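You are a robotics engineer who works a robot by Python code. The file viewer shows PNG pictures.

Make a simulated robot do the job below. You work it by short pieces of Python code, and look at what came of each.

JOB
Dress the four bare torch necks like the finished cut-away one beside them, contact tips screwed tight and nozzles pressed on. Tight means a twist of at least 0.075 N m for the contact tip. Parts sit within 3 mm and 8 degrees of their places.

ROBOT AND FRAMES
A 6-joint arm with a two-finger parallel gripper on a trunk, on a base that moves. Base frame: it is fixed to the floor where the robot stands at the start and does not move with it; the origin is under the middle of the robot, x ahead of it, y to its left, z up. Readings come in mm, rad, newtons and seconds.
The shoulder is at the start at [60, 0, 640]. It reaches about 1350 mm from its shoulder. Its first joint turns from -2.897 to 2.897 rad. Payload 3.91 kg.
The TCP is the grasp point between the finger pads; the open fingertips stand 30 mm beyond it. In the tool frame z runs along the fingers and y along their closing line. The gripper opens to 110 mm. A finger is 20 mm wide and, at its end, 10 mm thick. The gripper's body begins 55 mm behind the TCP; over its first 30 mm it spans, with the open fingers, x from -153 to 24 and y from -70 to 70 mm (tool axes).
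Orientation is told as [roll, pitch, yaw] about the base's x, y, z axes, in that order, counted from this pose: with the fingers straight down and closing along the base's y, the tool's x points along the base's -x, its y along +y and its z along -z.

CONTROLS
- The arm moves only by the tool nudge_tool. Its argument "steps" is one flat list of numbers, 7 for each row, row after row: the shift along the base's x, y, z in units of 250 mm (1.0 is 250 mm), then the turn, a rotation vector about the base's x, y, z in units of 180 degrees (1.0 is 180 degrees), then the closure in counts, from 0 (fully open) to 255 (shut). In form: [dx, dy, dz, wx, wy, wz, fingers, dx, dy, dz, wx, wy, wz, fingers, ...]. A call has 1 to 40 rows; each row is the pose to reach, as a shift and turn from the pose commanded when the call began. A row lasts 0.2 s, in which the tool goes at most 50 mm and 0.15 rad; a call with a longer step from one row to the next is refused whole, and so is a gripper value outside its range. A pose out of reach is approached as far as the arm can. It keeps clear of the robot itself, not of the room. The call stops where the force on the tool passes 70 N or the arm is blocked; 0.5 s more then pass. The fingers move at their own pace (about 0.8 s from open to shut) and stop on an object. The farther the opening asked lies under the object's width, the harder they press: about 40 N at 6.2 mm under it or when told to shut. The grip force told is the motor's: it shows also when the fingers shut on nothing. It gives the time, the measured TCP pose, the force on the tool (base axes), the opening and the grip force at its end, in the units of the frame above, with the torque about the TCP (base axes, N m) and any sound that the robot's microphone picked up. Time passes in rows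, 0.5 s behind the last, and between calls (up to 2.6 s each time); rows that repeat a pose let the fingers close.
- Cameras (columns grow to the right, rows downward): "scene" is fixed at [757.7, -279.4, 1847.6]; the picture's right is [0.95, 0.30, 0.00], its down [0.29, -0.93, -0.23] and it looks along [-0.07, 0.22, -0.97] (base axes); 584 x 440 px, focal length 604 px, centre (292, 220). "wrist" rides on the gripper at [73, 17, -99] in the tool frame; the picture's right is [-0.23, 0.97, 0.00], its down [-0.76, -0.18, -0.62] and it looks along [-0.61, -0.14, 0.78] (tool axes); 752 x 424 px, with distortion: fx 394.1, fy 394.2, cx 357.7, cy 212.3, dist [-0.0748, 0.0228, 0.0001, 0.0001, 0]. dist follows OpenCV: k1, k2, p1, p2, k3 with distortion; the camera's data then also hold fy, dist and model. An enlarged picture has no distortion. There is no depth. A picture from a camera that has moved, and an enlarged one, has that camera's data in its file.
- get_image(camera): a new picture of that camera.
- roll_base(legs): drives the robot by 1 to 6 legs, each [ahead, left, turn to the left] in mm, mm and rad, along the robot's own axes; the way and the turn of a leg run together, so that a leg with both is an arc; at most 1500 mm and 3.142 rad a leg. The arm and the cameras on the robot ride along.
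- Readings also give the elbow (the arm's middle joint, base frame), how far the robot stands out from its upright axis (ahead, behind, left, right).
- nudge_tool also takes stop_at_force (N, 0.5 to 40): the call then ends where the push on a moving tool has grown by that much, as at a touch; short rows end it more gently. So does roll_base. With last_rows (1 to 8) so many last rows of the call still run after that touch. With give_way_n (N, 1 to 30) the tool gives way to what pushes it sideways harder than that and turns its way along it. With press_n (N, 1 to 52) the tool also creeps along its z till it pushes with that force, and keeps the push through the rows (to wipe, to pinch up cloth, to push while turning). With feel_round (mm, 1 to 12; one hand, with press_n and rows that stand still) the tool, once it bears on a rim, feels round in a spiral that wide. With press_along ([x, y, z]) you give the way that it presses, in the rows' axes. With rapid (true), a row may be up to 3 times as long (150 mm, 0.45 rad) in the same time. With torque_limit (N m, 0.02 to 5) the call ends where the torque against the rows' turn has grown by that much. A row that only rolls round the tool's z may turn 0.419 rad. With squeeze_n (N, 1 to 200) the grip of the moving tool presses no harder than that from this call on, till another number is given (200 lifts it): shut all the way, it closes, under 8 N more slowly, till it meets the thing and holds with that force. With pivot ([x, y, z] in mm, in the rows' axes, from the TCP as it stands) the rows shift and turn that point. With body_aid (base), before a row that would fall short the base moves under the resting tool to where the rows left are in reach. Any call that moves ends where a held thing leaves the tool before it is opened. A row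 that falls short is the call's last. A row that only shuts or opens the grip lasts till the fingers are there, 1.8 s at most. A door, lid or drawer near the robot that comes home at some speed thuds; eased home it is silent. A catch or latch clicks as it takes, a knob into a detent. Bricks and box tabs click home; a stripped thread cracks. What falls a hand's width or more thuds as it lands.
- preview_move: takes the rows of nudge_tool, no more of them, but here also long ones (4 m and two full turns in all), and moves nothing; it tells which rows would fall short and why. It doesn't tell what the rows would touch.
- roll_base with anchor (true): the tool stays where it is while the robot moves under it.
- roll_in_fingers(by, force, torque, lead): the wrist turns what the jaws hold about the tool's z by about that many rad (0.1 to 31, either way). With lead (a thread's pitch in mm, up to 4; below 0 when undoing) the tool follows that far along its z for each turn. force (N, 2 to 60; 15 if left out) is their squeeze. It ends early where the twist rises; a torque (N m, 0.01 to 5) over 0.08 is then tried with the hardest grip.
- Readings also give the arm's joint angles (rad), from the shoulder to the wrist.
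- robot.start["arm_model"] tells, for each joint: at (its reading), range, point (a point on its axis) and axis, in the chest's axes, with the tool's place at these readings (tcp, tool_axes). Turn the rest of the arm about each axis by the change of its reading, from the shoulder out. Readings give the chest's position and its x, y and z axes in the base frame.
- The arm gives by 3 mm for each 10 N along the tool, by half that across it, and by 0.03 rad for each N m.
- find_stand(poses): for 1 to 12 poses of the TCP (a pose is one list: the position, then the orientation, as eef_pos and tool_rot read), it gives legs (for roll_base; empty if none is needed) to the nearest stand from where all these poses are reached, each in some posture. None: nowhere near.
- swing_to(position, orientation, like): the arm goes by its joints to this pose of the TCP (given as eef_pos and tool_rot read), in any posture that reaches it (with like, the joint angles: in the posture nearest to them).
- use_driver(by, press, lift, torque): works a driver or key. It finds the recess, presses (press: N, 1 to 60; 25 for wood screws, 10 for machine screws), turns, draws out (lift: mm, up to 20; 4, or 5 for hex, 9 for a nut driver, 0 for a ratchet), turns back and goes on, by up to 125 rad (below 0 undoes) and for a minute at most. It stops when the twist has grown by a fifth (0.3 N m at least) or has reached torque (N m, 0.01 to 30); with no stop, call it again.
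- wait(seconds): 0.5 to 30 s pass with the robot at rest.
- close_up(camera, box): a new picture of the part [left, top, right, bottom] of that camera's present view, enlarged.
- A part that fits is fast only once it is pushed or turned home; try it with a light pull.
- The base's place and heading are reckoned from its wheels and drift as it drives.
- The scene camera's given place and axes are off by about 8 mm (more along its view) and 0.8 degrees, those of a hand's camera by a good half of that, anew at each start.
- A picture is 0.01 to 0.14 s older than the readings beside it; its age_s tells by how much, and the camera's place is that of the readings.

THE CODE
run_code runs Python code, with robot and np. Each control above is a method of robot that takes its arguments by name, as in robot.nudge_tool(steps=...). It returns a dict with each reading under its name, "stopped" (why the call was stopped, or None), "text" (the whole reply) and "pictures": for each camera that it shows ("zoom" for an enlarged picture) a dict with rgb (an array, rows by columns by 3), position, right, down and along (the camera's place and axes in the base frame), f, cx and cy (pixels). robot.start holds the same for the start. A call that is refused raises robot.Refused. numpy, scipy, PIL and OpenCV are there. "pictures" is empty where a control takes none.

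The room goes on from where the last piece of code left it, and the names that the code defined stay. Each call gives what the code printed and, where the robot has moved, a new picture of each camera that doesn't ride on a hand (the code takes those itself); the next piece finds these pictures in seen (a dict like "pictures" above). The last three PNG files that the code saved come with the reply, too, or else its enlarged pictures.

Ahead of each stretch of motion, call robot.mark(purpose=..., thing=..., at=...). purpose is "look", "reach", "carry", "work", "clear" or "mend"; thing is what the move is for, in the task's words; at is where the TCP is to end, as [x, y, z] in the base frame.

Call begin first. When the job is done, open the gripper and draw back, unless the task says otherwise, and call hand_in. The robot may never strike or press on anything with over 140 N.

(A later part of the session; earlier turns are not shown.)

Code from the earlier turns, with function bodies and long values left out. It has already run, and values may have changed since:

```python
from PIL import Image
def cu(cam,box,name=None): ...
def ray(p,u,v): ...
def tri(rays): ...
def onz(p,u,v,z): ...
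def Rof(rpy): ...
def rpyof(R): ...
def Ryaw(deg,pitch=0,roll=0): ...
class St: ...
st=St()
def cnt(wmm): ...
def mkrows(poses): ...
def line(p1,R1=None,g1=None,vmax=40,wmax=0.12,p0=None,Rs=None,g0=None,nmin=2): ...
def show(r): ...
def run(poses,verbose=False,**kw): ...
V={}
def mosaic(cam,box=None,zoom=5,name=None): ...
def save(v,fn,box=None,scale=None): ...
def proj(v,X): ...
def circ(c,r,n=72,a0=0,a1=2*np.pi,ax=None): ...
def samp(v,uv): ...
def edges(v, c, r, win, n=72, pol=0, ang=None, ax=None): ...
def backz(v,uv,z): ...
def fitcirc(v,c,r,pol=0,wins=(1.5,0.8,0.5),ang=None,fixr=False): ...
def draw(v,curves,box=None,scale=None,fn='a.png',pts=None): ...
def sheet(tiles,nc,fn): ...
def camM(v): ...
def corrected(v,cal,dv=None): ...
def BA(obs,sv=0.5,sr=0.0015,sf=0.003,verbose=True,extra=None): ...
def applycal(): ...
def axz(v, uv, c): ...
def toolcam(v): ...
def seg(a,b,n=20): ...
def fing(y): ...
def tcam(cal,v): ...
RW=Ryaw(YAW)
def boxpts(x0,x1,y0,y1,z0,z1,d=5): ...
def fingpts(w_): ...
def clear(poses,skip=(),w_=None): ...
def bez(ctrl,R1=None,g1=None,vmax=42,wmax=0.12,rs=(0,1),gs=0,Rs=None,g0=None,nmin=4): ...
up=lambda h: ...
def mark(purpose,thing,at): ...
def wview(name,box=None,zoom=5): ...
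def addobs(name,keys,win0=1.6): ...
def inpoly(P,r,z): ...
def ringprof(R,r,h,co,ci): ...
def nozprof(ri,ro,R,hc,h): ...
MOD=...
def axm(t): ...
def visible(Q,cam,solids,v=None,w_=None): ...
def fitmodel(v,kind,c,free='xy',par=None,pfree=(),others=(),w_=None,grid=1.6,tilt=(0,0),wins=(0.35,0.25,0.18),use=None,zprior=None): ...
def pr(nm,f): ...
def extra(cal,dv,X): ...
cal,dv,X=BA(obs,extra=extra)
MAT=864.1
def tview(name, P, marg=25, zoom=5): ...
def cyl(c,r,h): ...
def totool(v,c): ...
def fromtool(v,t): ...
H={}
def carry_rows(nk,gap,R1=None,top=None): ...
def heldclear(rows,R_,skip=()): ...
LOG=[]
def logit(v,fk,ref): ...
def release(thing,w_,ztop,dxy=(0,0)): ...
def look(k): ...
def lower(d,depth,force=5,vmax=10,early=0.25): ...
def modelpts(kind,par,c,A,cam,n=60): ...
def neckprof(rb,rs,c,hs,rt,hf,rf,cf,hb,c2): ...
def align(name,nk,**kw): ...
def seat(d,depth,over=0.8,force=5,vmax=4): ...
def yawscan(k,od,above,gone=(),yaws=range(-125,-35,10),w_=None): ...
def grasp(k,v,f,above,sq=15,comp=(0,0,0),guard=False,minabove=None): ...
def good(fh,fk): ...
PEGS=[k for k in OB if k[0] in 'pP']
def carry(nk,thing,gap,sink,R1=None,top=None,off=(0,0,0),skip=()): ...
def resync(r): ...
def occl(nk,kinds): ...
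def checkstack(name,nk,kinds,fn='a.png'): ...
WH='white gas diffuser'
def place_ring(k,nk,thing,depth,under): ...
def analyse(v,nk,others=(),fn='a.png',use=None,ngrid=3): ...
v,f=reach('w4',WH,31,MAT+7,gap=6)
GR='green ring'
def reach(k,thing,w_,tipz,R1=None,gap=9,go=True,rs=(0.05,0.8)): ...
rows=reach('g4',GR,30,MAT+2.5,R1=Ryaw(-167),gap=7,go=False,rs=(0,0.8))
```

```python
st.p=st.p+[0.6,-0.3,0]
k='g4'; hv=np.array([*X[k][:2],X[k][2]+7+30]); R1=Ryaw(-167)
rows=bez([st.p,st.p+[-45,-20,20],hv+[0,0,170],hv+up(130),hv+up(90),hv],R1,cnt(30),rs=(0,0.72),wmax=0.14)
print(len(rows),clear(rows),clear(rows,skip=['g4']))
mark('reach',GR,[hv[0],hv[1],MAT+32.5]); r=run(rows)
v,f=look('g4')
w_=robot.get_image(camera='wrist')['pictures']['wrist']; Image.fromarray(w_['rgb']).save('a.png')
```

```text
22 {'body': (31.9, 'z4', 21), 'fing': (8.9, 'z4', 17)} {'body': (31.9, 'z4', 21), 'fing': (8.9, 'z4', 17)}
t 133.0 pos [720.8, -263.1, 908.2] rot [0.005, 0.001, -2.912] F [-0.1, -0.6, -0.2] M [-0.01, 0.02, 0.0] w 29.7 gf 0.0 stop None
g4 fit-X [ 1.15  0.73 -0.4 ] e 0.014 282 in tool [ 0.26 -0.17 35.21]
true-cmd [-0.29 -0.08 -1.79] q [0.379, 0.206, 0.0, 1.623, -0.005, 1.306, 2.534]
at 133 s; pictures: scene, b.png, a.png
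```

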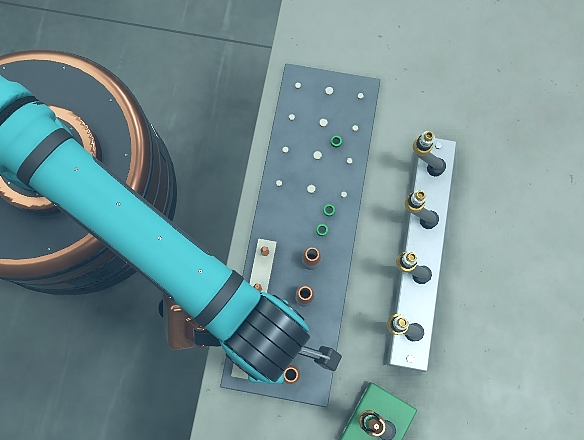

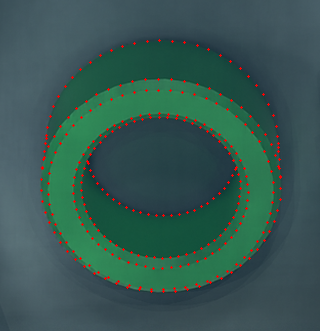

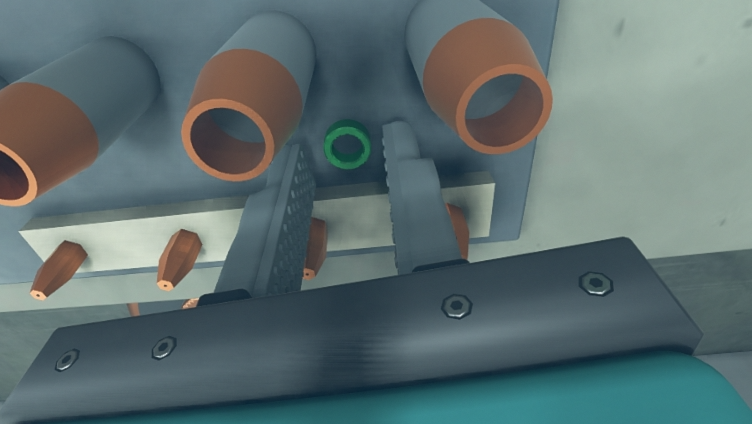

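```python
grasp('g4',v,f,2.5)
def carry_rows(nk,gap,R1=None,top=None,steep=False,rs=(0.15,0.85)):
    R1=RW if R1 is None else R1
    top=X[nk][2] if top is None else top
    tg=np.array([*X[nk][:2],top+gap+H['h']])-R1@H['t']
    a=st.p.copy(); a[2]=tg[2]+25
    C=[st.p,a,a*0.6+0.4*np.array([tg[0],tg[1],a[2]+20]),tg+up(55),tg]
    if steep: C=[st.p,(st.p+a)/2,a,a+up(20),a*0.4+0.6*np.array([tg[0],tg[1],a[2]+30]),tg+up(60),tg]
    return bez(C,R1,rs=rs,wmax=0.14),tg
rows,tg=carry_rows('n4',4,steep=True,rs=(0.3,0.97)); print(len(rows),clear(rows,w_=19),heldclear(rows,9.5,skip=PEGS))
for p,R,g in rows: print(p,np.degrees(rpyof(R))[2].round(1),clear([(p,R,g)],w_=19))
```

```text
t 135.6 pos [721.9, -264.3, 898.7] rot [0.001, -0.002, -2.911] F [-0.4, 0.9, 1.5] M [0.0, -0.04, -0.01] w 17.8 gf 12.4 stop None
held [-0.11 -0.06 25.04] tilt [0.18 0.13] e 0.012 199
24 {'body': (23.0, 'z4', 0), 'fing': (7.8, 'n4', 23)} (4.0, 'n4', 23)
[ 722.25 -264.11  900.14] -167.0 {'body': (23.0, 'z4', 0), 'fing': (10.0, 'H29', 0)}
[ 722.25 -264.11  905.43] -167.0 {'body': (28.3, 'z4', 0), 'fing': (10.0, 'H29', 0)}
[ 722.25 -264.11  913.87] -167.0 {'body': (36.8, 'z4', 0), 'fing': (11.7, 'z4', 0)}
[ 722.26 -264.11  925.14] -167.0 {'body': (39.8, 'sample', 0), 'fing': (11.6, 'z4', 0)}
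[ 722.29 -264.1   938.93] -167.0 {'body': (39.8, 'sample', 0), 'fing': (11.6, 'z4', 0)}
[ 722.41 -264.04  954.91] -167.0 {'body': (39.7, 'sample', 0), 'fing': (15.6, 'z3', 0)}
[ 722.73 -263.9   972.78] -167.0 {'body': (39.5, 'sample', 0), 'fing': (18.6, 'z3', 0)}
[ 723.51 -263.54  992.21] -166.4 {'body': (43.5, 'sample', 0), 'fing': (33.4, 'z3', 0)}
[ 725.24 -262.76 1012.82] -164.1 {'body': (55.6, 'sample', 0), 'fing': (52.4, 'z3', 0)}
[ 728.86 -261.11 1034.09] -160.3 {'body': (73.1, 'sample', 0), 'fing': (72.6, 'z3', 0)}
[ 735.96 -257.89 1054.9 ] -155.2 {'body': (93.6, 'sample', 0), 'fing': (92.8, 'z3', 0)}
[ 748.22 -252.31 1072.91] -149.1 {'body': (102.0, 'sample', 0), 'fing': (110.7, 'z3', 0)}
[ 765.1  -244.64 1085.66] -142.2 {'body': (104.1, 'sample', 0), 'fing': (102.9, 'sample', 0)}
[ 784.09 -236.01 1093.37] -134.8 {'body': (107.8, 'sample', 0), 'fing': (98.3, 'sample', 0)}
[ 803.42 -227.22 1097.5 ] -127.1 {'body': (107.2, 'sample', 0), 'fing': (83.5, 'n4', 0)}
[ 822.21 -218.68 1099.08] -119.3 {'body': (103.5, 'sample', 0), 'fing': (67.3, 'n4', 0)}
[ 839.89 -210.64 1098.56] -111.7 {'body': (100.6, 'sample', 0), 'fing': (54.4, 'n4', 0)}
[ 855.97 -203.33 1095.9 ] -104.5 {'body': (97.9, 'sample', 0), 'fing': (45.6, 'n4', 0)}
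[ 869.71 -197.09 1090.73] -98.0 {'body': (92.7, 'sample', 0), 'fing': (39.8, 'n4', 0)}
[ 879.85 -192.48 1082.73] -92.4 {'body': (84.7, 'sample', 0), 'fing': (31.8, 'n4', 0)}
[ 885.3  -190.   1073.27] -88.0 {'body': (75.3, 'sample', 0), 'fing': (22.3, 'n4', 0)}
[ 887.22 -189.13 1065.12] -84.9 {'body': (67.1, 'sample', 0), 'fing': (14.5, 'n4', 0)}
[ 887.63 -188.94 1059.85] -83.5 {'body': (61.8, 'sample', 0), 'fing': (9.5, 'n4', 0)}
[ 887.66 -188.93 1058.01] -83.4 {'body': (60.0, 'sample', 0), 'fing': (7.8, 'n4', 0)}
at 136 s; pictures: scene, c.png
```

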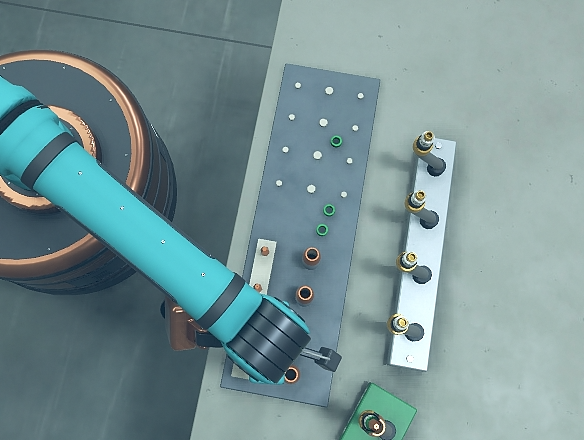

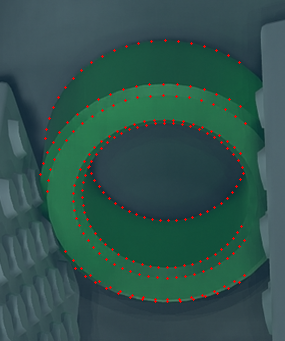

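```python
mark('carry',GR,tg-up(12.5)); r=run(rows)
d,fh,fk,v=align('a_g4','n4',others=occl('n4','bw'))
```

```text
t 140.7 pos [888.3, -188.4, 1058.2] rot [0.001, 0.004, -1.459] F [-0.4, 0.6, -0.6] M [0.0, 0.0, 0.01] w 17.8 gf 12.1 stop None
held tool [-0.14 -0.07 25.12] tilt [0.14 0.09] e 0.013 204 | neck-X [ 0.98  0.32 -1.24] e 0.021 184 | move [-0.47 -0.02 -3.78]
true-cmd [ 0.49 -0.05 -0.14] q [0.225, 0.463, 0.0, 0.976, 0.003, 1.696, 1.234]
at 141 s; pictures: scene, a.png
```

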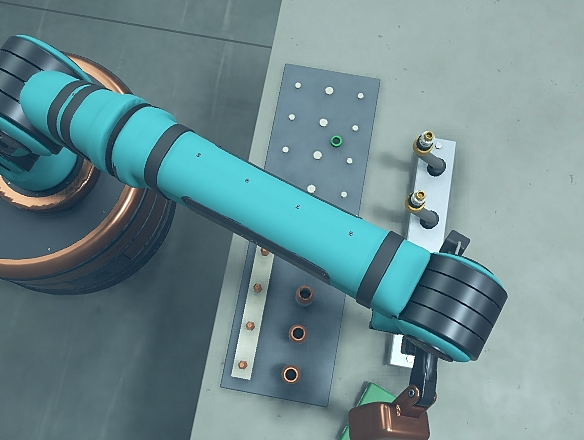

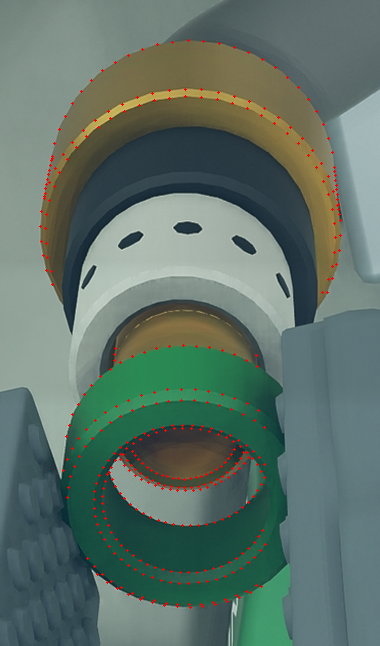

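```python
r=seat(d,8.6,force=8,vmax=4)
d,fh,fk,v=align('a2_g4','n4',others=occl('n4','bw')); resync(r)
```

```text
t 142.5 pos [887.4, -188.8, 1045.5] rot [0.006, -0.004, -1.453] F [0.4, 0.6, 3.6] M [0.04, -0.07, -0.02] w 17.8 gf 11.9 stop None
held tool [ 0.03  0.   24.79] tilt [ 0.21 -0.32] e 0.017 163 | neck-X [-0.04 -1.03 -0.19] e 0.030 251 | move [ 0.17 -0.09  8.16]
true-cmd [ 0.1  -0.01  0.77] q [0.225, 0.454, 0.0, 1.012, 0.0, 1.663, 1.229]
at 143 s; pictures: scene, a.png
```

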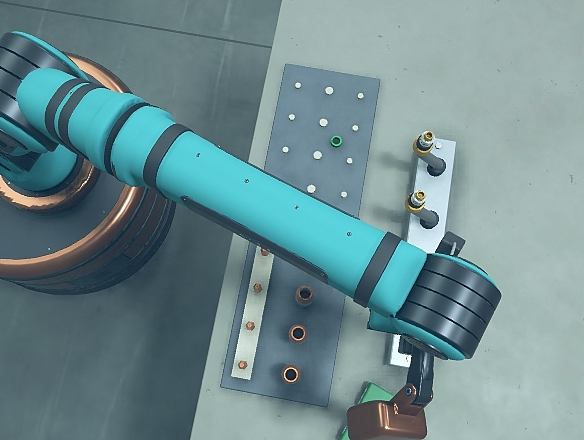

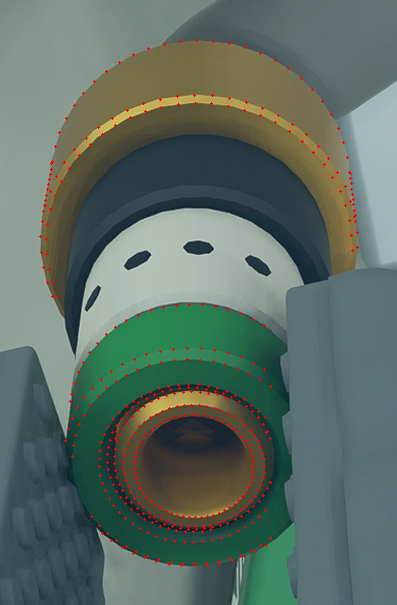

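```python
release(GR,30,1021)
checkstack('c_g4','n4','bwg',fn='d.png')
v,f=reach('g3',GR,30,MAT+2.5,gap=7); grasp('g3',v,f,2.5)
ok,d=place_ring('g3','n3',GR,8.5,'bw')
```

```text
t 143.9 pos [887.3, -190.2, 1058.4] rot [0.006, -0.002, -1.453] F [0.2, -0.5, 0.3] M [-0.02, -0.03, 0.01] w 29.6 gf 0.1 stop None
n4 b top rel [  0.09  -0.4  -24.79] want -24.5 tilt [ 0.13 -0.04] e 0.017 113
n4 w top rel [-0.09  0.41 -8.28] want -8.5 tilt [0.07 0.13] e 0.018 51
n4 g top rel [-0.22 -0.34 -0.8 ] want -0.5 tilt [0.13 0.02] e 0.018 239
true-cmd [ 0.32 -0.96 -1.26] q [0.225, 0.461, 0.0, 0.977, 0.0, 1.693, 1.227]
reach g3 11 {'body': (31.8, 'z1', 10), 'fing': (8.9, 'g3', 10)}
t 146.5 pos [745.2, -63.8, 907.3] rot [0.004, -0.002, -1.454] F [0.1, 0.2, 0.1] M [0.02, 0.0, -0.01] w 29.6 gf 0.2 stop None
g3 fit-X [-0.02  0.19 -0.18] e 0.012 291 in tool [-0.18  0.66 35.34]
true-cmd [-0.81  0.08 -1.66] q [0.094, 0.168, 0.0, 1.674, 0.0, 1.292, 1.358]
t 149.9 pos [747.5, -65.4, 898.9] rot [0.001, -0.001, -1.453] F [0.1, 0.1, 0.1] M [0.01, 0.02, -0.03] w 17.6 gf 11.8 stop None
held [-0.01 -0.09 25.96] tilt [0.14 0.13] e 0.014 204
carry 11 {'body': (27.9, 'z2', 0), 'fing': (8.4, 'n3', 10)} (4.0, 'n3', 10)
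t 153.2 pos [878.1, -98.1, 1058.5] rot [0.0, -0.002, -1.451] F [-0.3, 0.2, 0.5] M [0.0, -0.03, 0.0] w 17.6 gf 11.5 stop None
held tool [-0.06 -0.09 26.05] tilt [-0.12  0.34] e 0.017 205 | neck-X [ 1.06  1.81 -1.06] e 0.027 185 | move [-1.36 -0.5  -3.48]
true-cmd [ 1.5   0.56 -0.43] q [0.12, 0.412, 0.0, 1.054, -0.002, 1.672, 1.332]
t 154.7 pos [876.2, -100.1, 1054.7] rot [0.002, 0.0, -1.453] F [0.3, 0.6, 0.6] M [-0.01, 0.0, -0.01] w 17.7 gf 12.6 stop stopped in row 5: the force on the tool changed by as much as was asked; the commanded pose now lies on the row's line, as far along as the tool got
held tool [-0.11 -0.41 25.16] tilt [-1.01 -5.65] e 0.013 208 | neck-X [1.32 0.12 0.1 ] e 0.020 185 | move [ 1.45  0.07 -0.1 ]
true-cmd [-0.67  0.67  8.04] q [0.12, 0.401, 0.0, 1.077, 0.0, 1.655, 1.33]
NOT SEATED
at 155 s; pictures: scene, b.png, c.png, a.png
```

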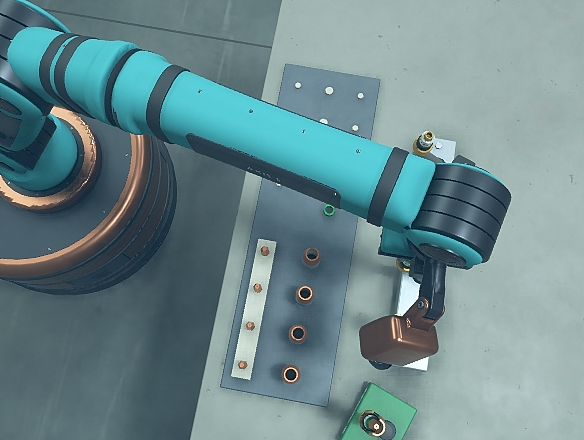

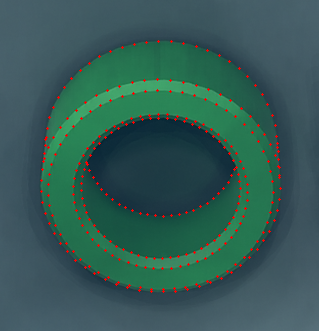

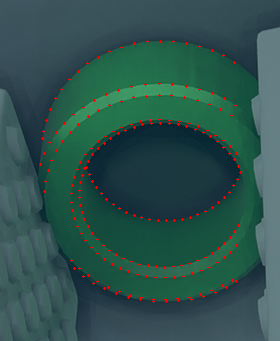

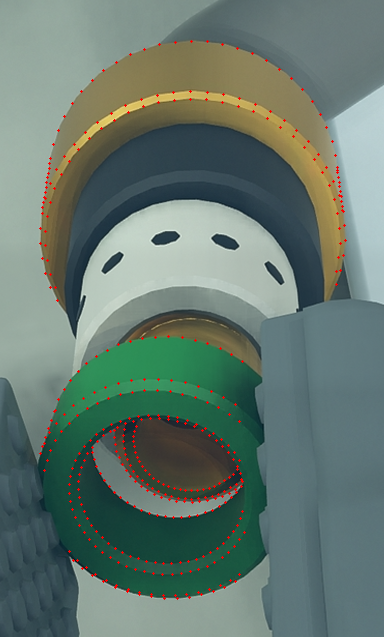

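```python
H['t']=totool(v,fh['c']); 
Q=axm(fh['tilt']).T; bot=fh['c']-axm(fh['tilt'])@up(8); rel=bot-v['p']
R1=Q@st.R; p1=st.p+rel-Q@rel+[d[0],d[1],1.8]
print(p1-st.p,np.degrees(rpyof(R1)))
mark('mend',GR,p1)
r=run([(st.p+up(1.0),st.R,st.g)]+line(p1,R1,p0=st.p+up(1.0),wmax=0.04))
d,fh,fk,v=align('a3_g3','n3',others=occl('n3','bw'))
```

```text
[ 0.86 -0.32  2.14] [ -0.34  -0.17 -83.4 ]
t 155.7 pos [876.2, -100.0, 1056.2] rot [-0.008, -0.004, -1.451] F [0.3, -0.2, -0.2] M [-0.02, 0.04, -0.01] w 17.7 gf 12.7 stop None
code22:61: RuntimeWarning: Mean of empty slice.
  sc=np.minimum(np.linalg.norm(lg(uv+1.5*N)-lg(uv-1.5*N),axis=-1),0.25).mean(1); c=c+S[np.argmax(sc)]
numpy/_core/_methods.py:136: RuntimeWarning: invalid value encountered in divide
  ret = um.true_divide(
held tool [-140.95  125.51 -112.95] tilt [0. 0.] e 9.000 0 | neck-X [ 1.89  0.16 -0.48] e 0.025 203 | move [-141.86  124.93 -139.16]
true-cmd [0.25 0.87 0.13] q [0.12, 0.408, 0.0, 1.063, -0.003, 1.67, 1.33]
at 156 s; pictures: scene, a.png
```

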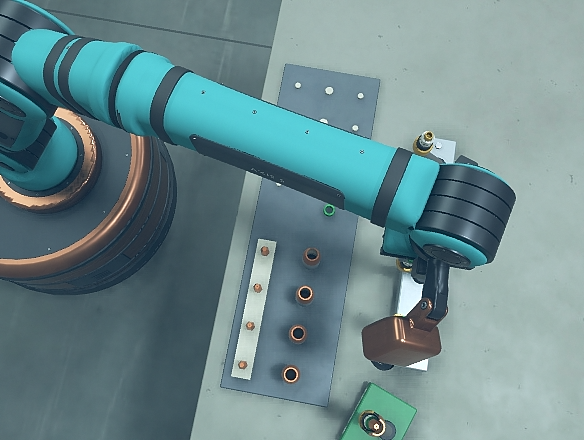

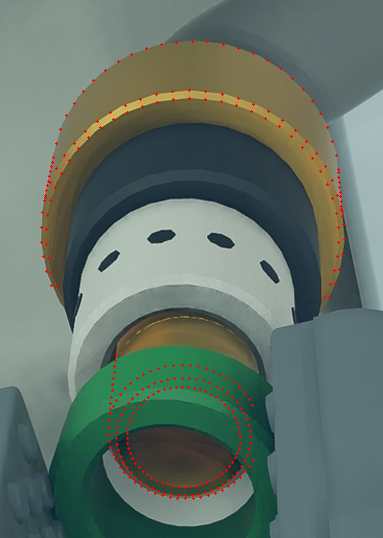

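```python
H['t']=np.array([-0.11,-0.41,25.16])
d,fh,fk,v=align('a3_g3','n3',others=occl('n3','bw'))
fh=fitmodel(v,'g',fh['c'],free='xyzt',tilt=fh['tilt'],grid=0.3); pr('ring',fh)
save(v,'b.png',scale=1.5)
```

```text
held tool [-0.09 -0.4  25.13] tilt [-1.19 -5.01] e 0.014 212 | neck-X [ 1.89  0.17 -0.46] e 0.020 183 | move [ 0.03  0.27 -1.89]
true-cmd [0.25 0.86 0.1 ] q [0.12, 0.408, 0.0, 1.063, -0.003, 1.67, 1.33]
ring [ 878.4   -99.42 1030.45] tilt [-1.19 -5.01] par [9.47 6.27 8.   0.6  0.6 ] err 0.015 n 214
at 156 s; pictures: a.png, b.png
```

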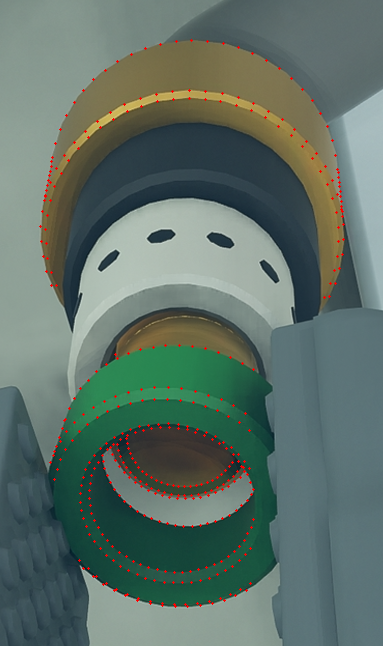

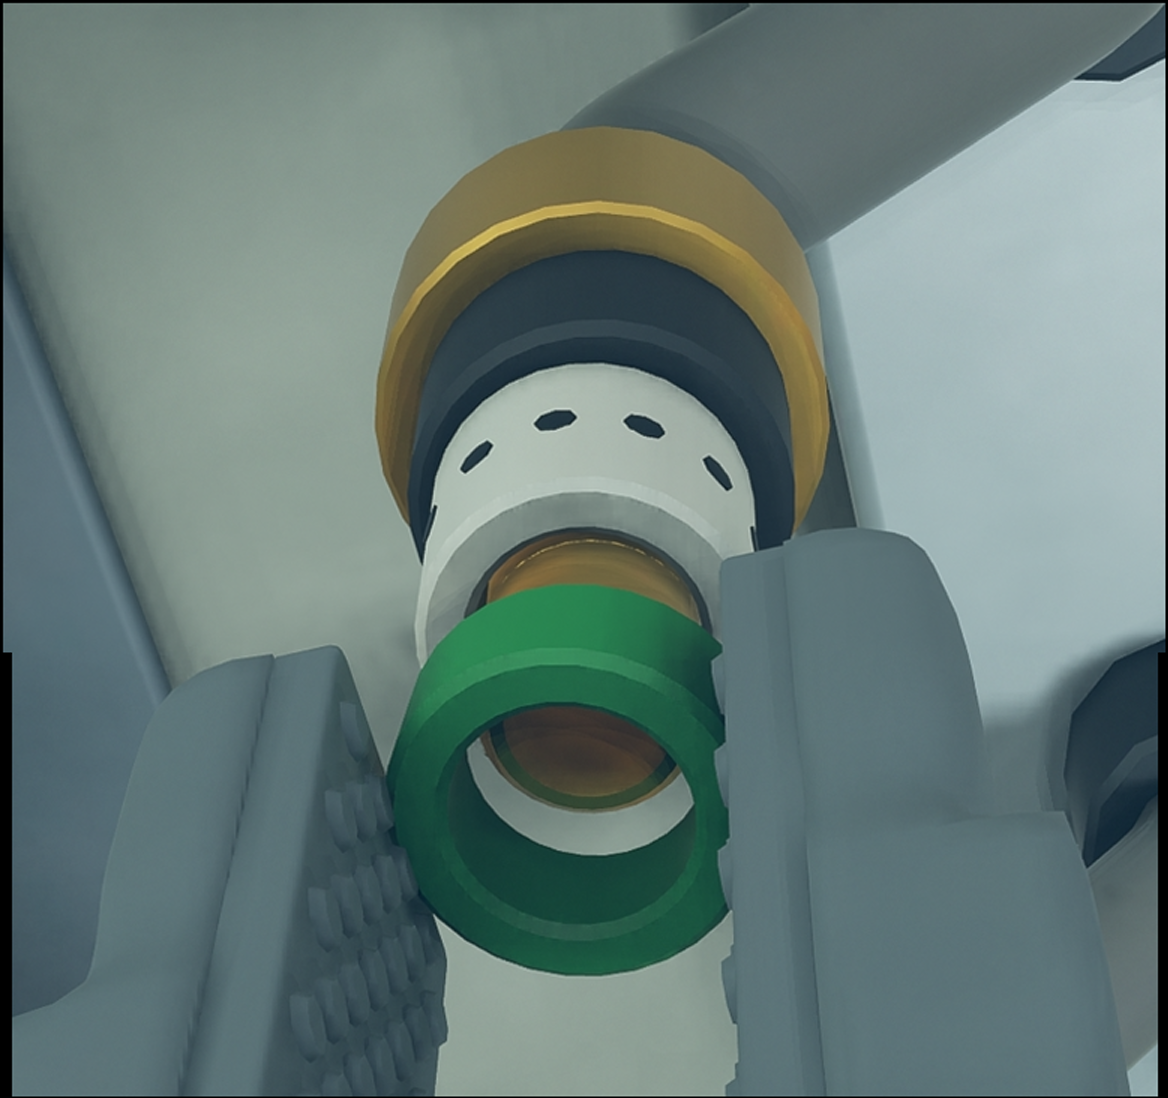

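```python
H['t']=totool(v,fh['c'])
Q=axm(fh['tilt']*0.85).T; bot=fh['c']-axm(fh['tilt'])@up(8); rel=bot-v['p']
R1=Q@st.R; p1=st.p+rel-Q@rel+[d[0],d[1],0]
print(p1-st.p,np.degrees(rpyof(R1))); assert np.linalg.norm(p1-st.p)<5
mark('mend',GR,p1)
r=run(line(p1,R1,wmax=0.03))
d,fh,fk,v=align('a4_g3','n3',others=occl('n3','bw'))
```

```text
[ 2.49 -0.31 -0.08] [ -4.46   1.32 -83.44]
t 156.9 pos [879.4, -100.6, 1055.9] rot [-0.076, 0.023, -1.454] F [-0.7, -0.5, -1.3] M [0.04, -0.03, -0.03] w 17.7 gf 12.6 stop None
held tool [-0.07 -0.4  25.11] tilt [-0.16 -0.71] e 0.014 206 | neck-X [-0.44 -0.33 -0.35] e 0.029 170 | move [ 0.12  0.83 -2.22]
true-cmd [0.15 0.01 0.42] q [0.124, 0.447, 0.0, 1.005, 0.005, 1.765, 1.33]
at 157 s; pictures: scene, a.png
```

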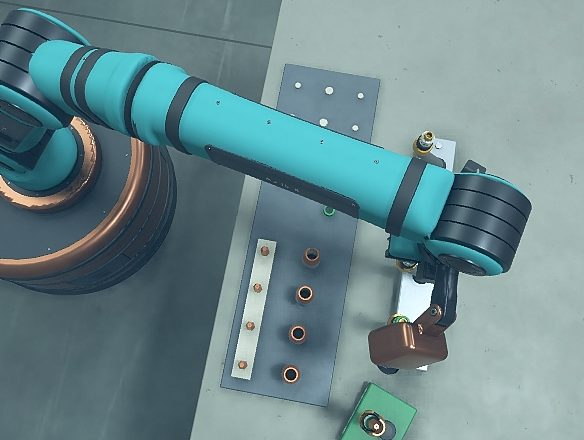

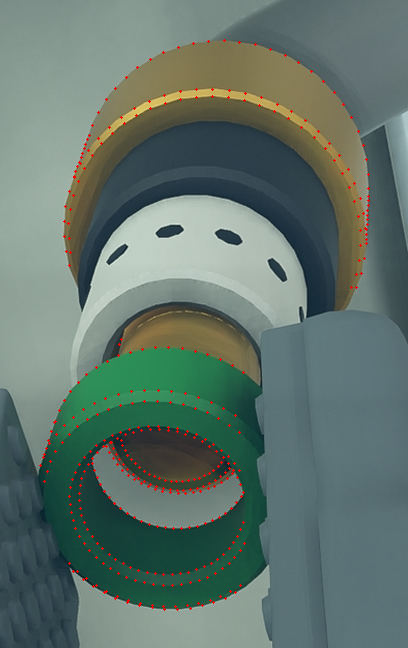

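```python
for nm in ['a_g3','a2_g3','a3_g3','a4_g3']:
    vv=V[nm]; dd,fh_,fk_,_=analyse(vv,'n3',others=occl('n3','bw'),fn=None) if nm!='a_g3' else (None,)*4
    if dd is None: continue
    oc=[('g',fh_['par'],fh_['c'],axm(fh_['tilt']),0.5),('n',MOD['n'][1],fk_['c'],np.eye(3),0)]
    fw=fitmodel(vv,'w',fk_['c']-up(8.6),free='xyz',grid=0.6,others=oc); print('  white rel',fw['c']-fk_['c'],fw['err'])
    fb=fitmodel(vv,'b',fk_['c']-up(24.6),free='xyz',grid=0.6,others=oc+[('w',MOD['w'][1],fw['c'],np.eye(3),0.3)]); print('  black rel',fb['c']-fk_['c'],fb['err'])
draw(v,[fk['Q']],fn='a.png',scale=2.2)
```

```text
held tool [-0.1  -0.41 25.16] tilt [-1.01 -5.66] e 0.013 208 | neck-X [1.32 0.12 0.1 ] e 0.020 185 | move [ 1.45  0.07 -0.1 ]
  white rel [-0.26  0.11 -8.7 ] 0.014513952043786428
  black rel [  0.22   0.16 -24.65] 0.016285575980240066
held tool [-0.09 -0.4  25.13] tilt [-1.19 -5.01] e 0.014 212 | neck-X [ 1.89  0.17 -0.46] e 0.020 183 | move [ 0.03  0.27 -1.89]
  white rel [-0.24  0.14 -8.63] 0.01564367198015644
  black rel [  0.24   0.25 -24.41] 0.021649433104083557
held tool [-0.07 -0.4  25.11] tilt [-0.16 -0.71] e 0.014 206 | neck-X [-0.44 -0.33 -0.35] e 0.029 170 | move [ 0.12  0.83 -2.22]
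  white rel [-0.21  0.01 -8.96] 0.015874294974231533
  black rel [  0.23   0.18 -24.61] 0.020981791307106822
at 157 s; pictures: a.png
```

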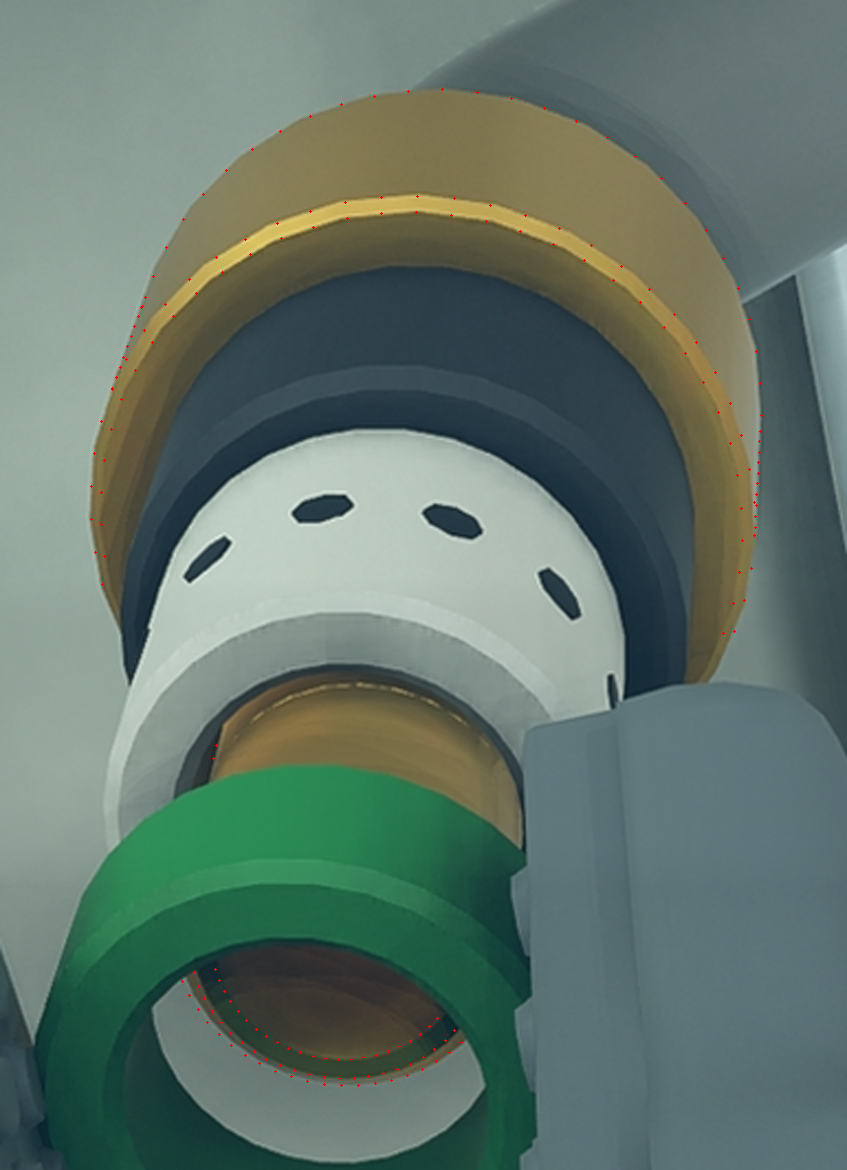

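```python
mark('carry',GR,st.p+[d[0],d[1],d[2]-8.5])
r=run(line(st.p+[d[0],d[1]*0.85,d[2]+1.0]))
d,fh,fk,v=align('a5_g3','n3',others=occl('n3','bw'))
if np.hypot(*d[:2])<0.75:
    r=seat(d,8.6,force=8,vmax=3)
    d,fh,fk,v=align('a6_g3','n3',others=occl('n3','bw')); resync(r)
```

```text
t 157.6 pos [880.5, -101.2, 1055.0] rot [-0.076, 0.023, -1.454] F [-0.6, 0.2, -0.2] M [-0.02, 0.01, 0.02] w 17.7 gf 12.4 stop None
held tool [-0.09 -0.4  25.13] tilt [-0.24 -0.7 ] e 0.014 211 | neck-X [-0.07 -0.46 -2.06] e 0.025 183 | move [ 0.23  0.62 -1.08]
true-cmd [-0.09 -0.44  0.52] q [0.124, 0.445, 0.0, 1.009, 0.005, 1.763, 1.33]
t 159.0 pos [879.6, -98.5, 1045.0] rot [-0.077, 0.023, -1.452] F [2.5, -0.7, 3.6] M [-0.03, -0.05, 0.0] w 17.7 gf 12.3 stop None
held tool [-0.12 -0.34 25.13] tilt [-0.07 -0.18] e 0.014 149 | neck-X [-0.49  0.45  0.45] e 0.020 259 | move [ 0.08 -0.28  8.82]
true-cmd [-0.25 -0.16  1.11] q [0.122, 0.442, 0.0, 1.033, 0.003, 1.74, 1.33]
at 159 s; pictures: scene, a.png
```

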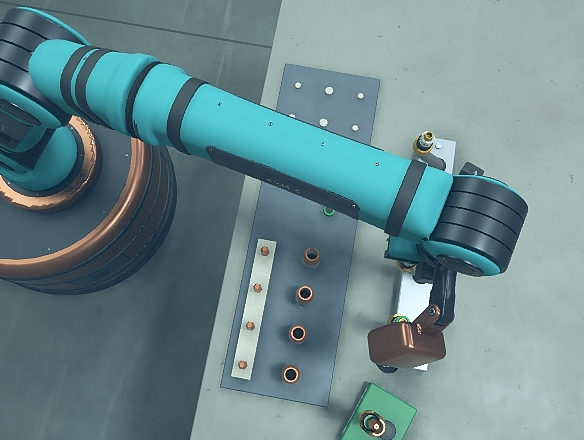

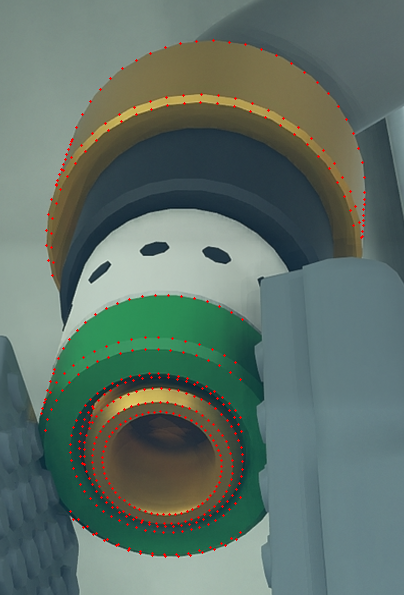

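```python
def place_ring(k,nk,thing,depth,under):
    global d,fh,fk,v
    carry(nk,thing,5,depth)
    d,fh,fk,v=align('a_'+k,nk,others=occl(nk,under)); assert good(fh,fk) and d[2]<-2.0
    e=LOG[-1][1]
    r=run(line(st.p+[d[0]+0.5*e[0],d[1]+0.15*e[1],d[2]+1.6],vmax=2))
    d,fh,fk,v=align('a1_'+k,nk,others=occl(nk,under)); assert good(fh,fk)
    if np.hypot(*d[:2])>1.0:
        r=run(line(st.p+[d[0],d[1],min(0,d[2]+1.2)],vmax=2))
        d,fh,fk,v=align('a1b_'+k,nk,others=occl(nk,under)); assert good(fh,fk) and np.hypot(*d[:2])<1.0
    r=seat(d,depth,force=8,vmax=4)
    d,fh,fk,v=align('a2_'+k,nk,others=occl(nk,under)); resync(r)
    ok=abs(d[2]-depth)<0.8; print('SEATED' if ok else 'NOT SEATED'); return ok,d
release(GR,30,1022)
checkstack('c_g3','n3','bwg',fn='d.png')
v,f=reach('g2',GR,30,MAT+2,gap=7); grasp('g2',v,f,2)
ok,d=place_ring('g2','n2',GR,8.5,'bw')
```

```text
t 161.2 pos [879.1, -99.5, 1061.6] rot [-0.076, 0.023, -1.451] F [-0.1, 0.3, 0.0] M [-0.02, 0.04, -0.02] w 29.8 gf 0.1 stop None
n3 b top rel [  0.16   0.12 -24.75] want -24.5 tilt [ 0.14 -0.01] e 0.021 106
n3 w top rel [-0.26  0.15 -8.57] want -8.5 tilt [0.06 0.1 ] e 0.014 49
n3 g top rel [-0.07  0.2  -0.88] want -0.5 tilt [0.07 0.01] e 0.014 218
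true-cmd [-0.69  0.24 -0.26] q [0.122, 0.449, 0.0, 0.995, 0.005, 1.775, 1.332]
reach g2 10 {'body': (31.9, 'z2', 9), 'fing': (8.9, 'g2', 9)}
t 163.5 pos [747.0, -28.1, 910.1] rot [0.001, 0.004, -1.451] F [-0.3, 0.5, 0.6] M [0.02, 0.0, -0.05] w 29.8 gf 0.0 stop None
g2 fit-X [ 1.27  0.52 -0.38] e 0.013 284 in tool [-1.29  1.07 37.89]
true-cmd [-1.18  0.95  0.89] q [0.044, 0.166, 0.0, 1.67, 0.003, 1.3, 1.408]
t 166.9 pos [749.1, -31.6, 895.8] rot [-0.001, -0.001, -1.451] F [-0.7, 2.2, 3.0] M [0.04, 0.05, 0.03] w 18.2 gf 12.0 stop None
held [ 1.28 -0.08 23.75] tilt [ 0.21 -0.16] e 0.011 228
carry 11 {'body': (24.6, 'z1', 0), 'fing': (7.4, 'n2', 10)} (5.0, 'n2', 10)
t 169.7 pos [865.1, -12.5, 1058.2] rot [-0.001, -0.002, -1.453] F [0.3, 0.6, -0.2] M [-0.03, 0.0, 0.02] w 18.2 gf 12.1 stop None
held tool [ 1.27 -0.09 23.76] tilt [-0.01 -0.11] e 0.016 225 | neck-X [0.35 1.72 0.34] e 0.027 186 | move [ 0.38  1.18 -5.76]
true-cmd [-0.36 -1.14  0.78] q [0.016, 0.374, 0.0, 1.11, -0.002, 1.651, 1.438]
t 171.2 pos [868.3, -9.3, 1053.2] rot [0.005, 0.0, -1.454] F [0.6, 0.7, -0.8] M [0.01, -0.01, 0.01] w 18.2 gf 11.9 stop None
held tool [ 1.24 -0.09 23.79] tilt [ 0.36 -0.22] e 0.015 224 | neck-X [ 0.4   1.08 -0.14] e 0.020 180 | move [ 0.07 -0.93  0.46]
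true-cmd [-0.34 -0.21 -1.26] q [0.014, 0.372, 0.0, 1.124, 0.002, 1.639, 1.44]
t 172.6 pos [866.9, -11.9, 1044.8] rot [0.001, 0.003, -1.452] F [-0.5, 0.3, -0.5] M [0.02, 0.09, 0.03] w 18.2 gf 12.6 stop None
held tool [ 1.24 -0.11 23.8 ] tilt [0.21 0.06] e 0.012 177 | neck-X [ 0.96 -0.4  -0.37] e 0.030 248 | move [-0.32  0.21  8.27]
true-cmd [ 0.18 -0.36 -0.22] q [0.016, 0.374, 0.0, 1.138, 0.002, 1.628, 1.438]
SEATED
at 173 s; pictures: scene, b.png, c.png, a.png
```

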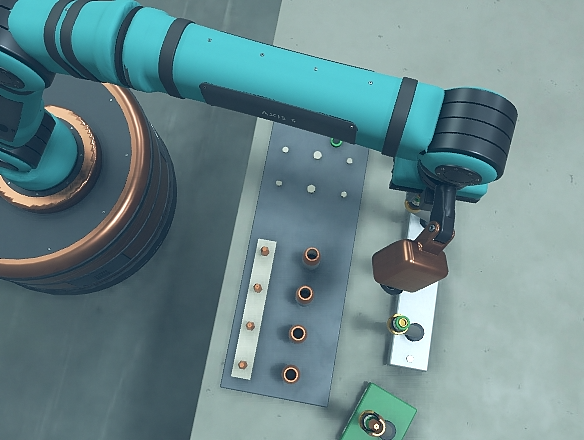

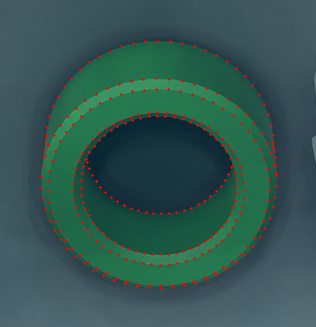

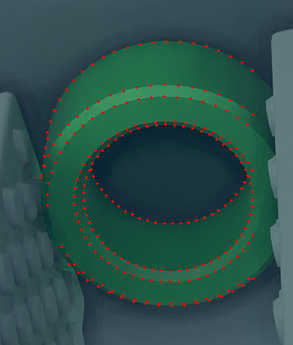

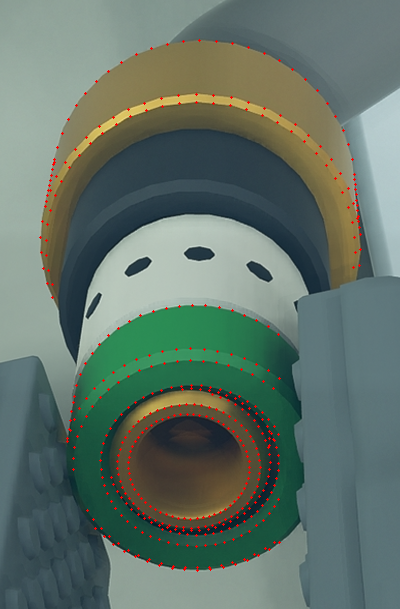

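```python
def place_ring(k,nk,thing,depth,under):
    global d,fh,fk,v
    carry(nk,thing,5,depth)
    d,fh,fk,v=align('a_'+k,nk,others=occl(nk,under)); assert good(fh,fk) and d[2]<-2.0
    e=LOG[-1][1]
    r=run(line(st.p+d+[0.55,0.45,0.6]*e+up(2.0),vmax=2))
    d,fh,fk,v=align('a1_'+k,nk,others=occl(nk,under)); assert good(fh,fk) and np.hypot(*d[:2])<1.4
    e=LOG[-1][1]
    r=seat(d+[0.25,0.25,0.5]*e,depth,force=8,vmax=4)
    d,fh,fk,v=align('a2_'+k,nk,others=occl(nk,under)); resync(r)
    ok=abs(d[2]-depth)<0.8; print('SEATED' if ok else 'NOT SEATED'); return ok,d
release(GR,30,1021)
checkstack('c_g2','n2','bwg',fn='d.png')
v,f=reach('g1',GR,30,MAT+2.3,gap=7); grasp('g1',v,f,2.3,comp=0.5*LOG[-1][1])
ok,d=place_ring('g1','n1',GR,8.5,'bw')
```

```text
t 173.9 pos [867.5, -11.7, 1058.9] rot [0.004, -0.004, -1.452] F [-0.3, 0.5, -0.5] M [-0.03, -0.03, 0.01] w 30.4 gf 0.1 stop None
n2 b top rel [ -0.19   0.09 -24.76] want -24.5 tilt [ 0.13 -0.  ] e 0.021 113
n2 w top rel [ 0.1  -0.26 -8.5 ] want -8.5 tilt [0.09 0.04] e 0.012 53
n2 g top rel [ 0.25 -0.25 -0.82] want -0.5 tilt [0.04 0.15] e 0.016 232
true-cmd [-0.26 -0.01 -1.22] q [0.014, 0.374, 0.0, 1.11, -0.003, 1.649, 1.44]
reach g1 11 {'body': (40.7, 'f1', 10), 'fing': (8.9, 'g1', 10)}
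t 176.5 pos [725.4, 89.5, 910.6] rot [0.004, -0.004, -1.452] F [0.6, -0.4, -0.6] M [0.0, 0.0, -0.01] w 30.4 gf 0.1 stop None
g1 fit-X [ 1.29 -0.17 -0.08] e 0.011 284 in tool [-1.2   1.13 37.98]
true-cmd [-1.39  1.02  0.97] q [-0.136, 0.138, 0.0, 1.703, -0.003, 1.292, 1.59]
t 179.6 pos [726.5, 88.4, 896.5] rot [0.003, -0.005, -1.452] F [-0.1, -0.7, 1.5] M [-0.03, -0.04, 0.05] w 17.7 gf 11.7 stop None
held [ 0.1  -0.07 24.31] tilt [-0.01  0.21] e 0.009 208
carry 11 {'body': (39.0, 'f2', 0), 'fing': (7.8, 'n1', 10)} (5.0, 'n1', 10)
t 182.9 pos [856.8, 79.4, 1057.4] rot [0.006, -0.001, -1.453] F [-0.7, 0.0, 0.2] M [0.0, -0.03, 0.0] w 17.7 gf 11.7 stop None
held tool [ 0.07 -0.08 24.36] tilt [0.13 0.12] e 0.013 209 | neck-X [ 0.11 -0.84 -0.85] e 0.023 177 | move [-0.2  -0.88 -4.28]
true-cmd [ 0.15  0.87 -0.67] q [-0.099, 0.36, 0.0, 1.133, 0.0, 1.639, 1.553]
t 184.3 pos [856.8, 79.0, 1053.9] rot [-0.001, -0.004, -1.454] F [0.3, 0.0, 0.0] M [0.01, -0.04, 0.04] w 17.7 gf 12.0 stop None
held tool [ 0.09 -0.07 24.34] tilt [0.18 0.42] e 0.012 208 | neck-X [-0.31 -0.12 -1.81] e 0.023 185 | move [ 0.4  -0.72 -0.92]
true-cmd [-0.19  1.14 -1.37] q [-0.099, 0.36, 0.0, 1.14, -0.002, 1.639, 1.553]
t 185.9 pos [856.1, 79.3, 1043.8] rot [0.004, 0.0, -1.453] F [-0.1, -0.2, 0.4] M [0.0, 0.0, 0.01] w 17.7 gf 11.6 stop None
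held tool [ 0.08 -0.07 24.33] tilt [0.25 0.11] e 0.010 142 | neck-X [-0.04 -0.34 -0.47] e 0.034 261 | move [-0.09  0.06  8.43]
true-cmd [-0.17  0.83  0.18] q [-0.099, 0.356, 0.0, 1.161, 0.0, 1.614, 1.553]
SEATED
at 186 s; pictures: scene, b.png, c.png, a.png
```

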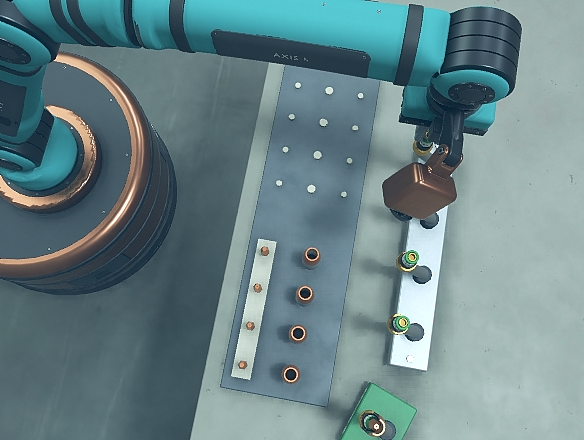

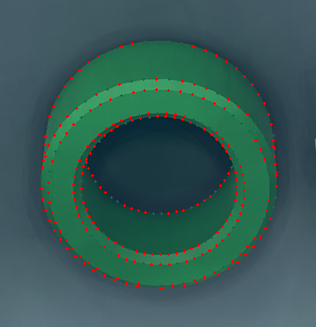

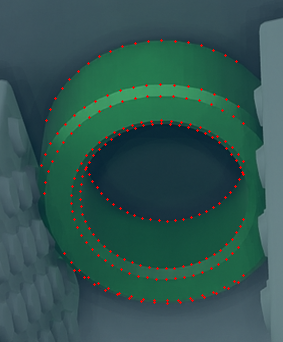

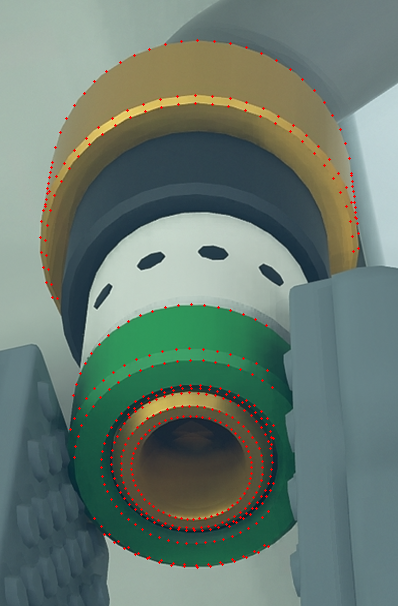

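```python
release(GR,26,1021)
checkstack('c_g1','n1','bwg',fn='d.png')
_modelpts=modelpts
def tipprof(Rc,Rt,ht,L,phi,rs,ls): return [(-1,0),(Rt,0),(Rc,-ht),(Rc,-L),(rs,-L),(rs,-L-ls),(-1,-L-ls)]
MOD['t']=[tipprof,[6.9,3.2,12,28,0.0,4.0,8.0]]
STUB=[False]
def modelpts(kind,par,c,A,cam,n=60):
    if kind!='t': return _modelpts(kind,par,c,A,cam,n)
    Rc,Rt,ht,L,phi,rs,ls=par; phi=phi*0.1; Q=[];T=[];I=[]
    def sg(a,b,m,i):
        s=np.linspace(0.12,0.88,m)[:,None]; Q.append(a+s*(b-a)); T.append(np.tile((b-a)/np.linalg.norm(b-a),(m,1))); I.extend([i]*m)
    P=lambda r,z,j:np.array([r*np.cos(phi+j*np.pi/3),r*np.sin(phi+j*np.pi/3),z])
    for j in range(6):
        sg(P(Rt,0,j),P(Rt,0,j+1),6,0); sg(P(Rc,-ht,j),P(Rc,-ht,j+1),4,1); sg(P(Rc,-L,j),P(Rc,-L,j+1),8,2)
        sg(P(Rt,0,j),P(Rc,-ht,j),12,3); sg(P(Rc,-ht,j),P(Rc,-L,j),14,4)
    t=np.linspace(0,2*np.pi,12,endpoint=False); Q.append(np.stack([.6*np.cos(t),.6*np.sin(t),0*t],-1)); T.append(np.stack([-np.sin(t),np.cos(t),0*t],-1)); I+=[5]*12
    if STUB[0]:
        t=np.linspace(0,2*np.pi,40,endpoint=False); Q.append(np.stack([rs*np.cos(t),rs*np.sin(t),0*t-L-ls],-1)); T.append(np.stack([-np.sin(t),np.cos(t),0*t],-1)); I+=[6]*40
    return np.concatenate(Q)@A.T+c,np.concatenate(T)@A.T,np.array(I)
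def visible(Q,cam,solids,v=None,w_=None):
    D=cam-Q; D/=np.linalg.norm(D,axis=1)[:,None]
    s=np.concatenate([np.arange(0.25,4,0.25),np.arange(4,130,1.0)])
    Pm=Q[:,None,:]+D[:,None,:]*s[None,:,None]; vis=np.ones(len(Q),bool)
    for kind,par,c,A,infl in solids:
        L=(Pm-c)@A; r=np.hypot(L[...,0],L[...,1]); P=MOD[kind][0](*par)
        if kind=='t':
            a=(np.arctan2(L[...,1],L[...,0])-par[4]*0.1)%(np.pi/3)-np.pi/6
            r=np.where(L[...,2]>-par[3],r*np.cos(a)/np.cos(np.pi/6),r)
        if infl>0: m=inpoly(P,r-infl,L[...,2])|inpoly(P,r,L[...,2]+infl)|inpoly(P,r,L[...,2]-infl)|inpoly(P,r,L[...,2])
        else: m=inpoly(P,r+0.04,L[...,2])&inpoly(P,r-0.04,L[...,2])
        vis&=~m.any(1)
    if v is not None and v['cam']=='wrist':
        L=(Pm-v['p'])@v['R']; ay=np.abs(L[...,1])
        m=(np.abs(L[...,0])<11+np.clip(30-L[...,2],0,90)*0.06)&(L[...,2]<31)&(ay>w_/2-0.3)&(ay<w_/2+np.where(L[...,2]>8,11,19))
        m|=(L[...,0]<25.5)&(L[...,2]<-54)&(ay<70)
        vis&=~m.any(1)
    return vis
def fittip(v,c,free='xy',phi=None,pfree=(4,),grid=0.6,others=(),tilt=(0,0)):
    cam=np.array(v['position']); par=np.array(MOD['t'][1],float)
    if phi is None:
        best=(-1,); g=np.arange(-grid,grid+1e-6,0.15); S=np.array([[a,b,0] for a in g for b in g])
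        for ph in np.arange(0,60,3.):
            par[4]=np.radians(ph)*10; Q,T,I=modelpts('t',par,c,axm(tilt),cam); m=visible(Q,cam,[('t',par,c,axm(tilt),0)]+list(others),v,v.get('w',110)); Q,T=Q[m],T[m]
            uv=proj(v,Q); dd=proj(v,Q+0.01*T)-uv; dd/=np.linalg.norm(dd,axis=1)[:,None]; N=np.stack([-dd[:,1],dd[:,0]],-1)
            uv=proj(v,(Q[None]+S[:,None]).reshape(-1,3)).reshape(len(S),-1,2)
            sc=np.minimum(np.linalg.norm(np.log(samp(v,uv+1.5*N)+25)-np.log(samp(v,uv-1.5*N)+25),axis=-1),0.25).mean(1)
            if sc.max()>best[0]: best=(sc.max(),ph,c+S[np.argmax(sc)])
        phi=best[1]; c=best[2]; grid=0.3
    par[4]=np.radians(phi)*10
    f=fitmodel(v,'t',c,free=free,par=par,pfree=pfree,grid=grid,wins=(0.5,0.4,0.3,0.2),others=others,tilt=tilt); f['phi']=np.degrees(f['par'][4]*0.1); return f
f=fittip(V['WB'],X['t5'],pfree=(0,1,2,3,4)); pr('sample',f); print(f['phi']); draw(V['WB'],[f['Q']],fn='a.png')
MOD['t'][1][:4]=list(f['par'][:4]); Qs=[]
for k in ['t1','t2','t3','t4']:
    for n in ['WA','S0']:
        f=fittip(V[n],X[k]); print(k,n,f['c']-X[k],round(f['phi']%60,1),round(f['err'],3))
        if n=='WA': Qs.append(f['Q'])
draw(V['WA'],Qs,fn='b.png')
```

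```text
t 187.3 pos [856.7, 77.3, 1059.4] rot [0.003, 0.0, -1.453] F [0.7, -0.1, -0.1] M [0.0, -0.02, 0.02] w 25.6 gf 0.0 stop None
n1 b top rel [ -0.07  -0.12 -24.83] want -24.5 tilt [0.19 0.05] e 0.018 115
n1 w top rel [ 0.28 -0.01 -8.48] want -8.5 tilt [ 0.12 -0.12] e 0.012 49
n1 g top rel [-0.29 -0.34 -0.81] want -0.5 tilt [ 0.12 -0.12] e 0.011 226
true-cmd [ 0.12 -0.56 -0.57] q [-0.098, 0.361, 0.0, 1.126, 0.0, 1.646, 1.552]
sample [ 883.26 -325.66 1048.87] tilt [0. 0.] par [ 7.21  3.53 12.03 28.08  8.11  4.    8.  ] err 0.013 n 173
46.46658369697383
t1 WA [-0.03  0.04  0.  ] 6.7 0.043
t1 S0 [0.01 0.05 0.  ] 6.3 0.042
t2 WA [-0.03  0.05  0.  ] 6.6 0.045
t2 S0 [0.03 0.04 0.  ] 6.5 0.033
t3 WA [-0.04  0.05  0.  ] 6.6 0.051
t3 S0 [-0.  0.  0.] 6.7 0.048
t4 WA [-0.06  0.09  0.  ] 6.6 0.048
t4 S0 [-0.02  0.01  0.  ] 6.4 0.05
at 187 s; pictures: scene, d.png, a.png, b.png
```

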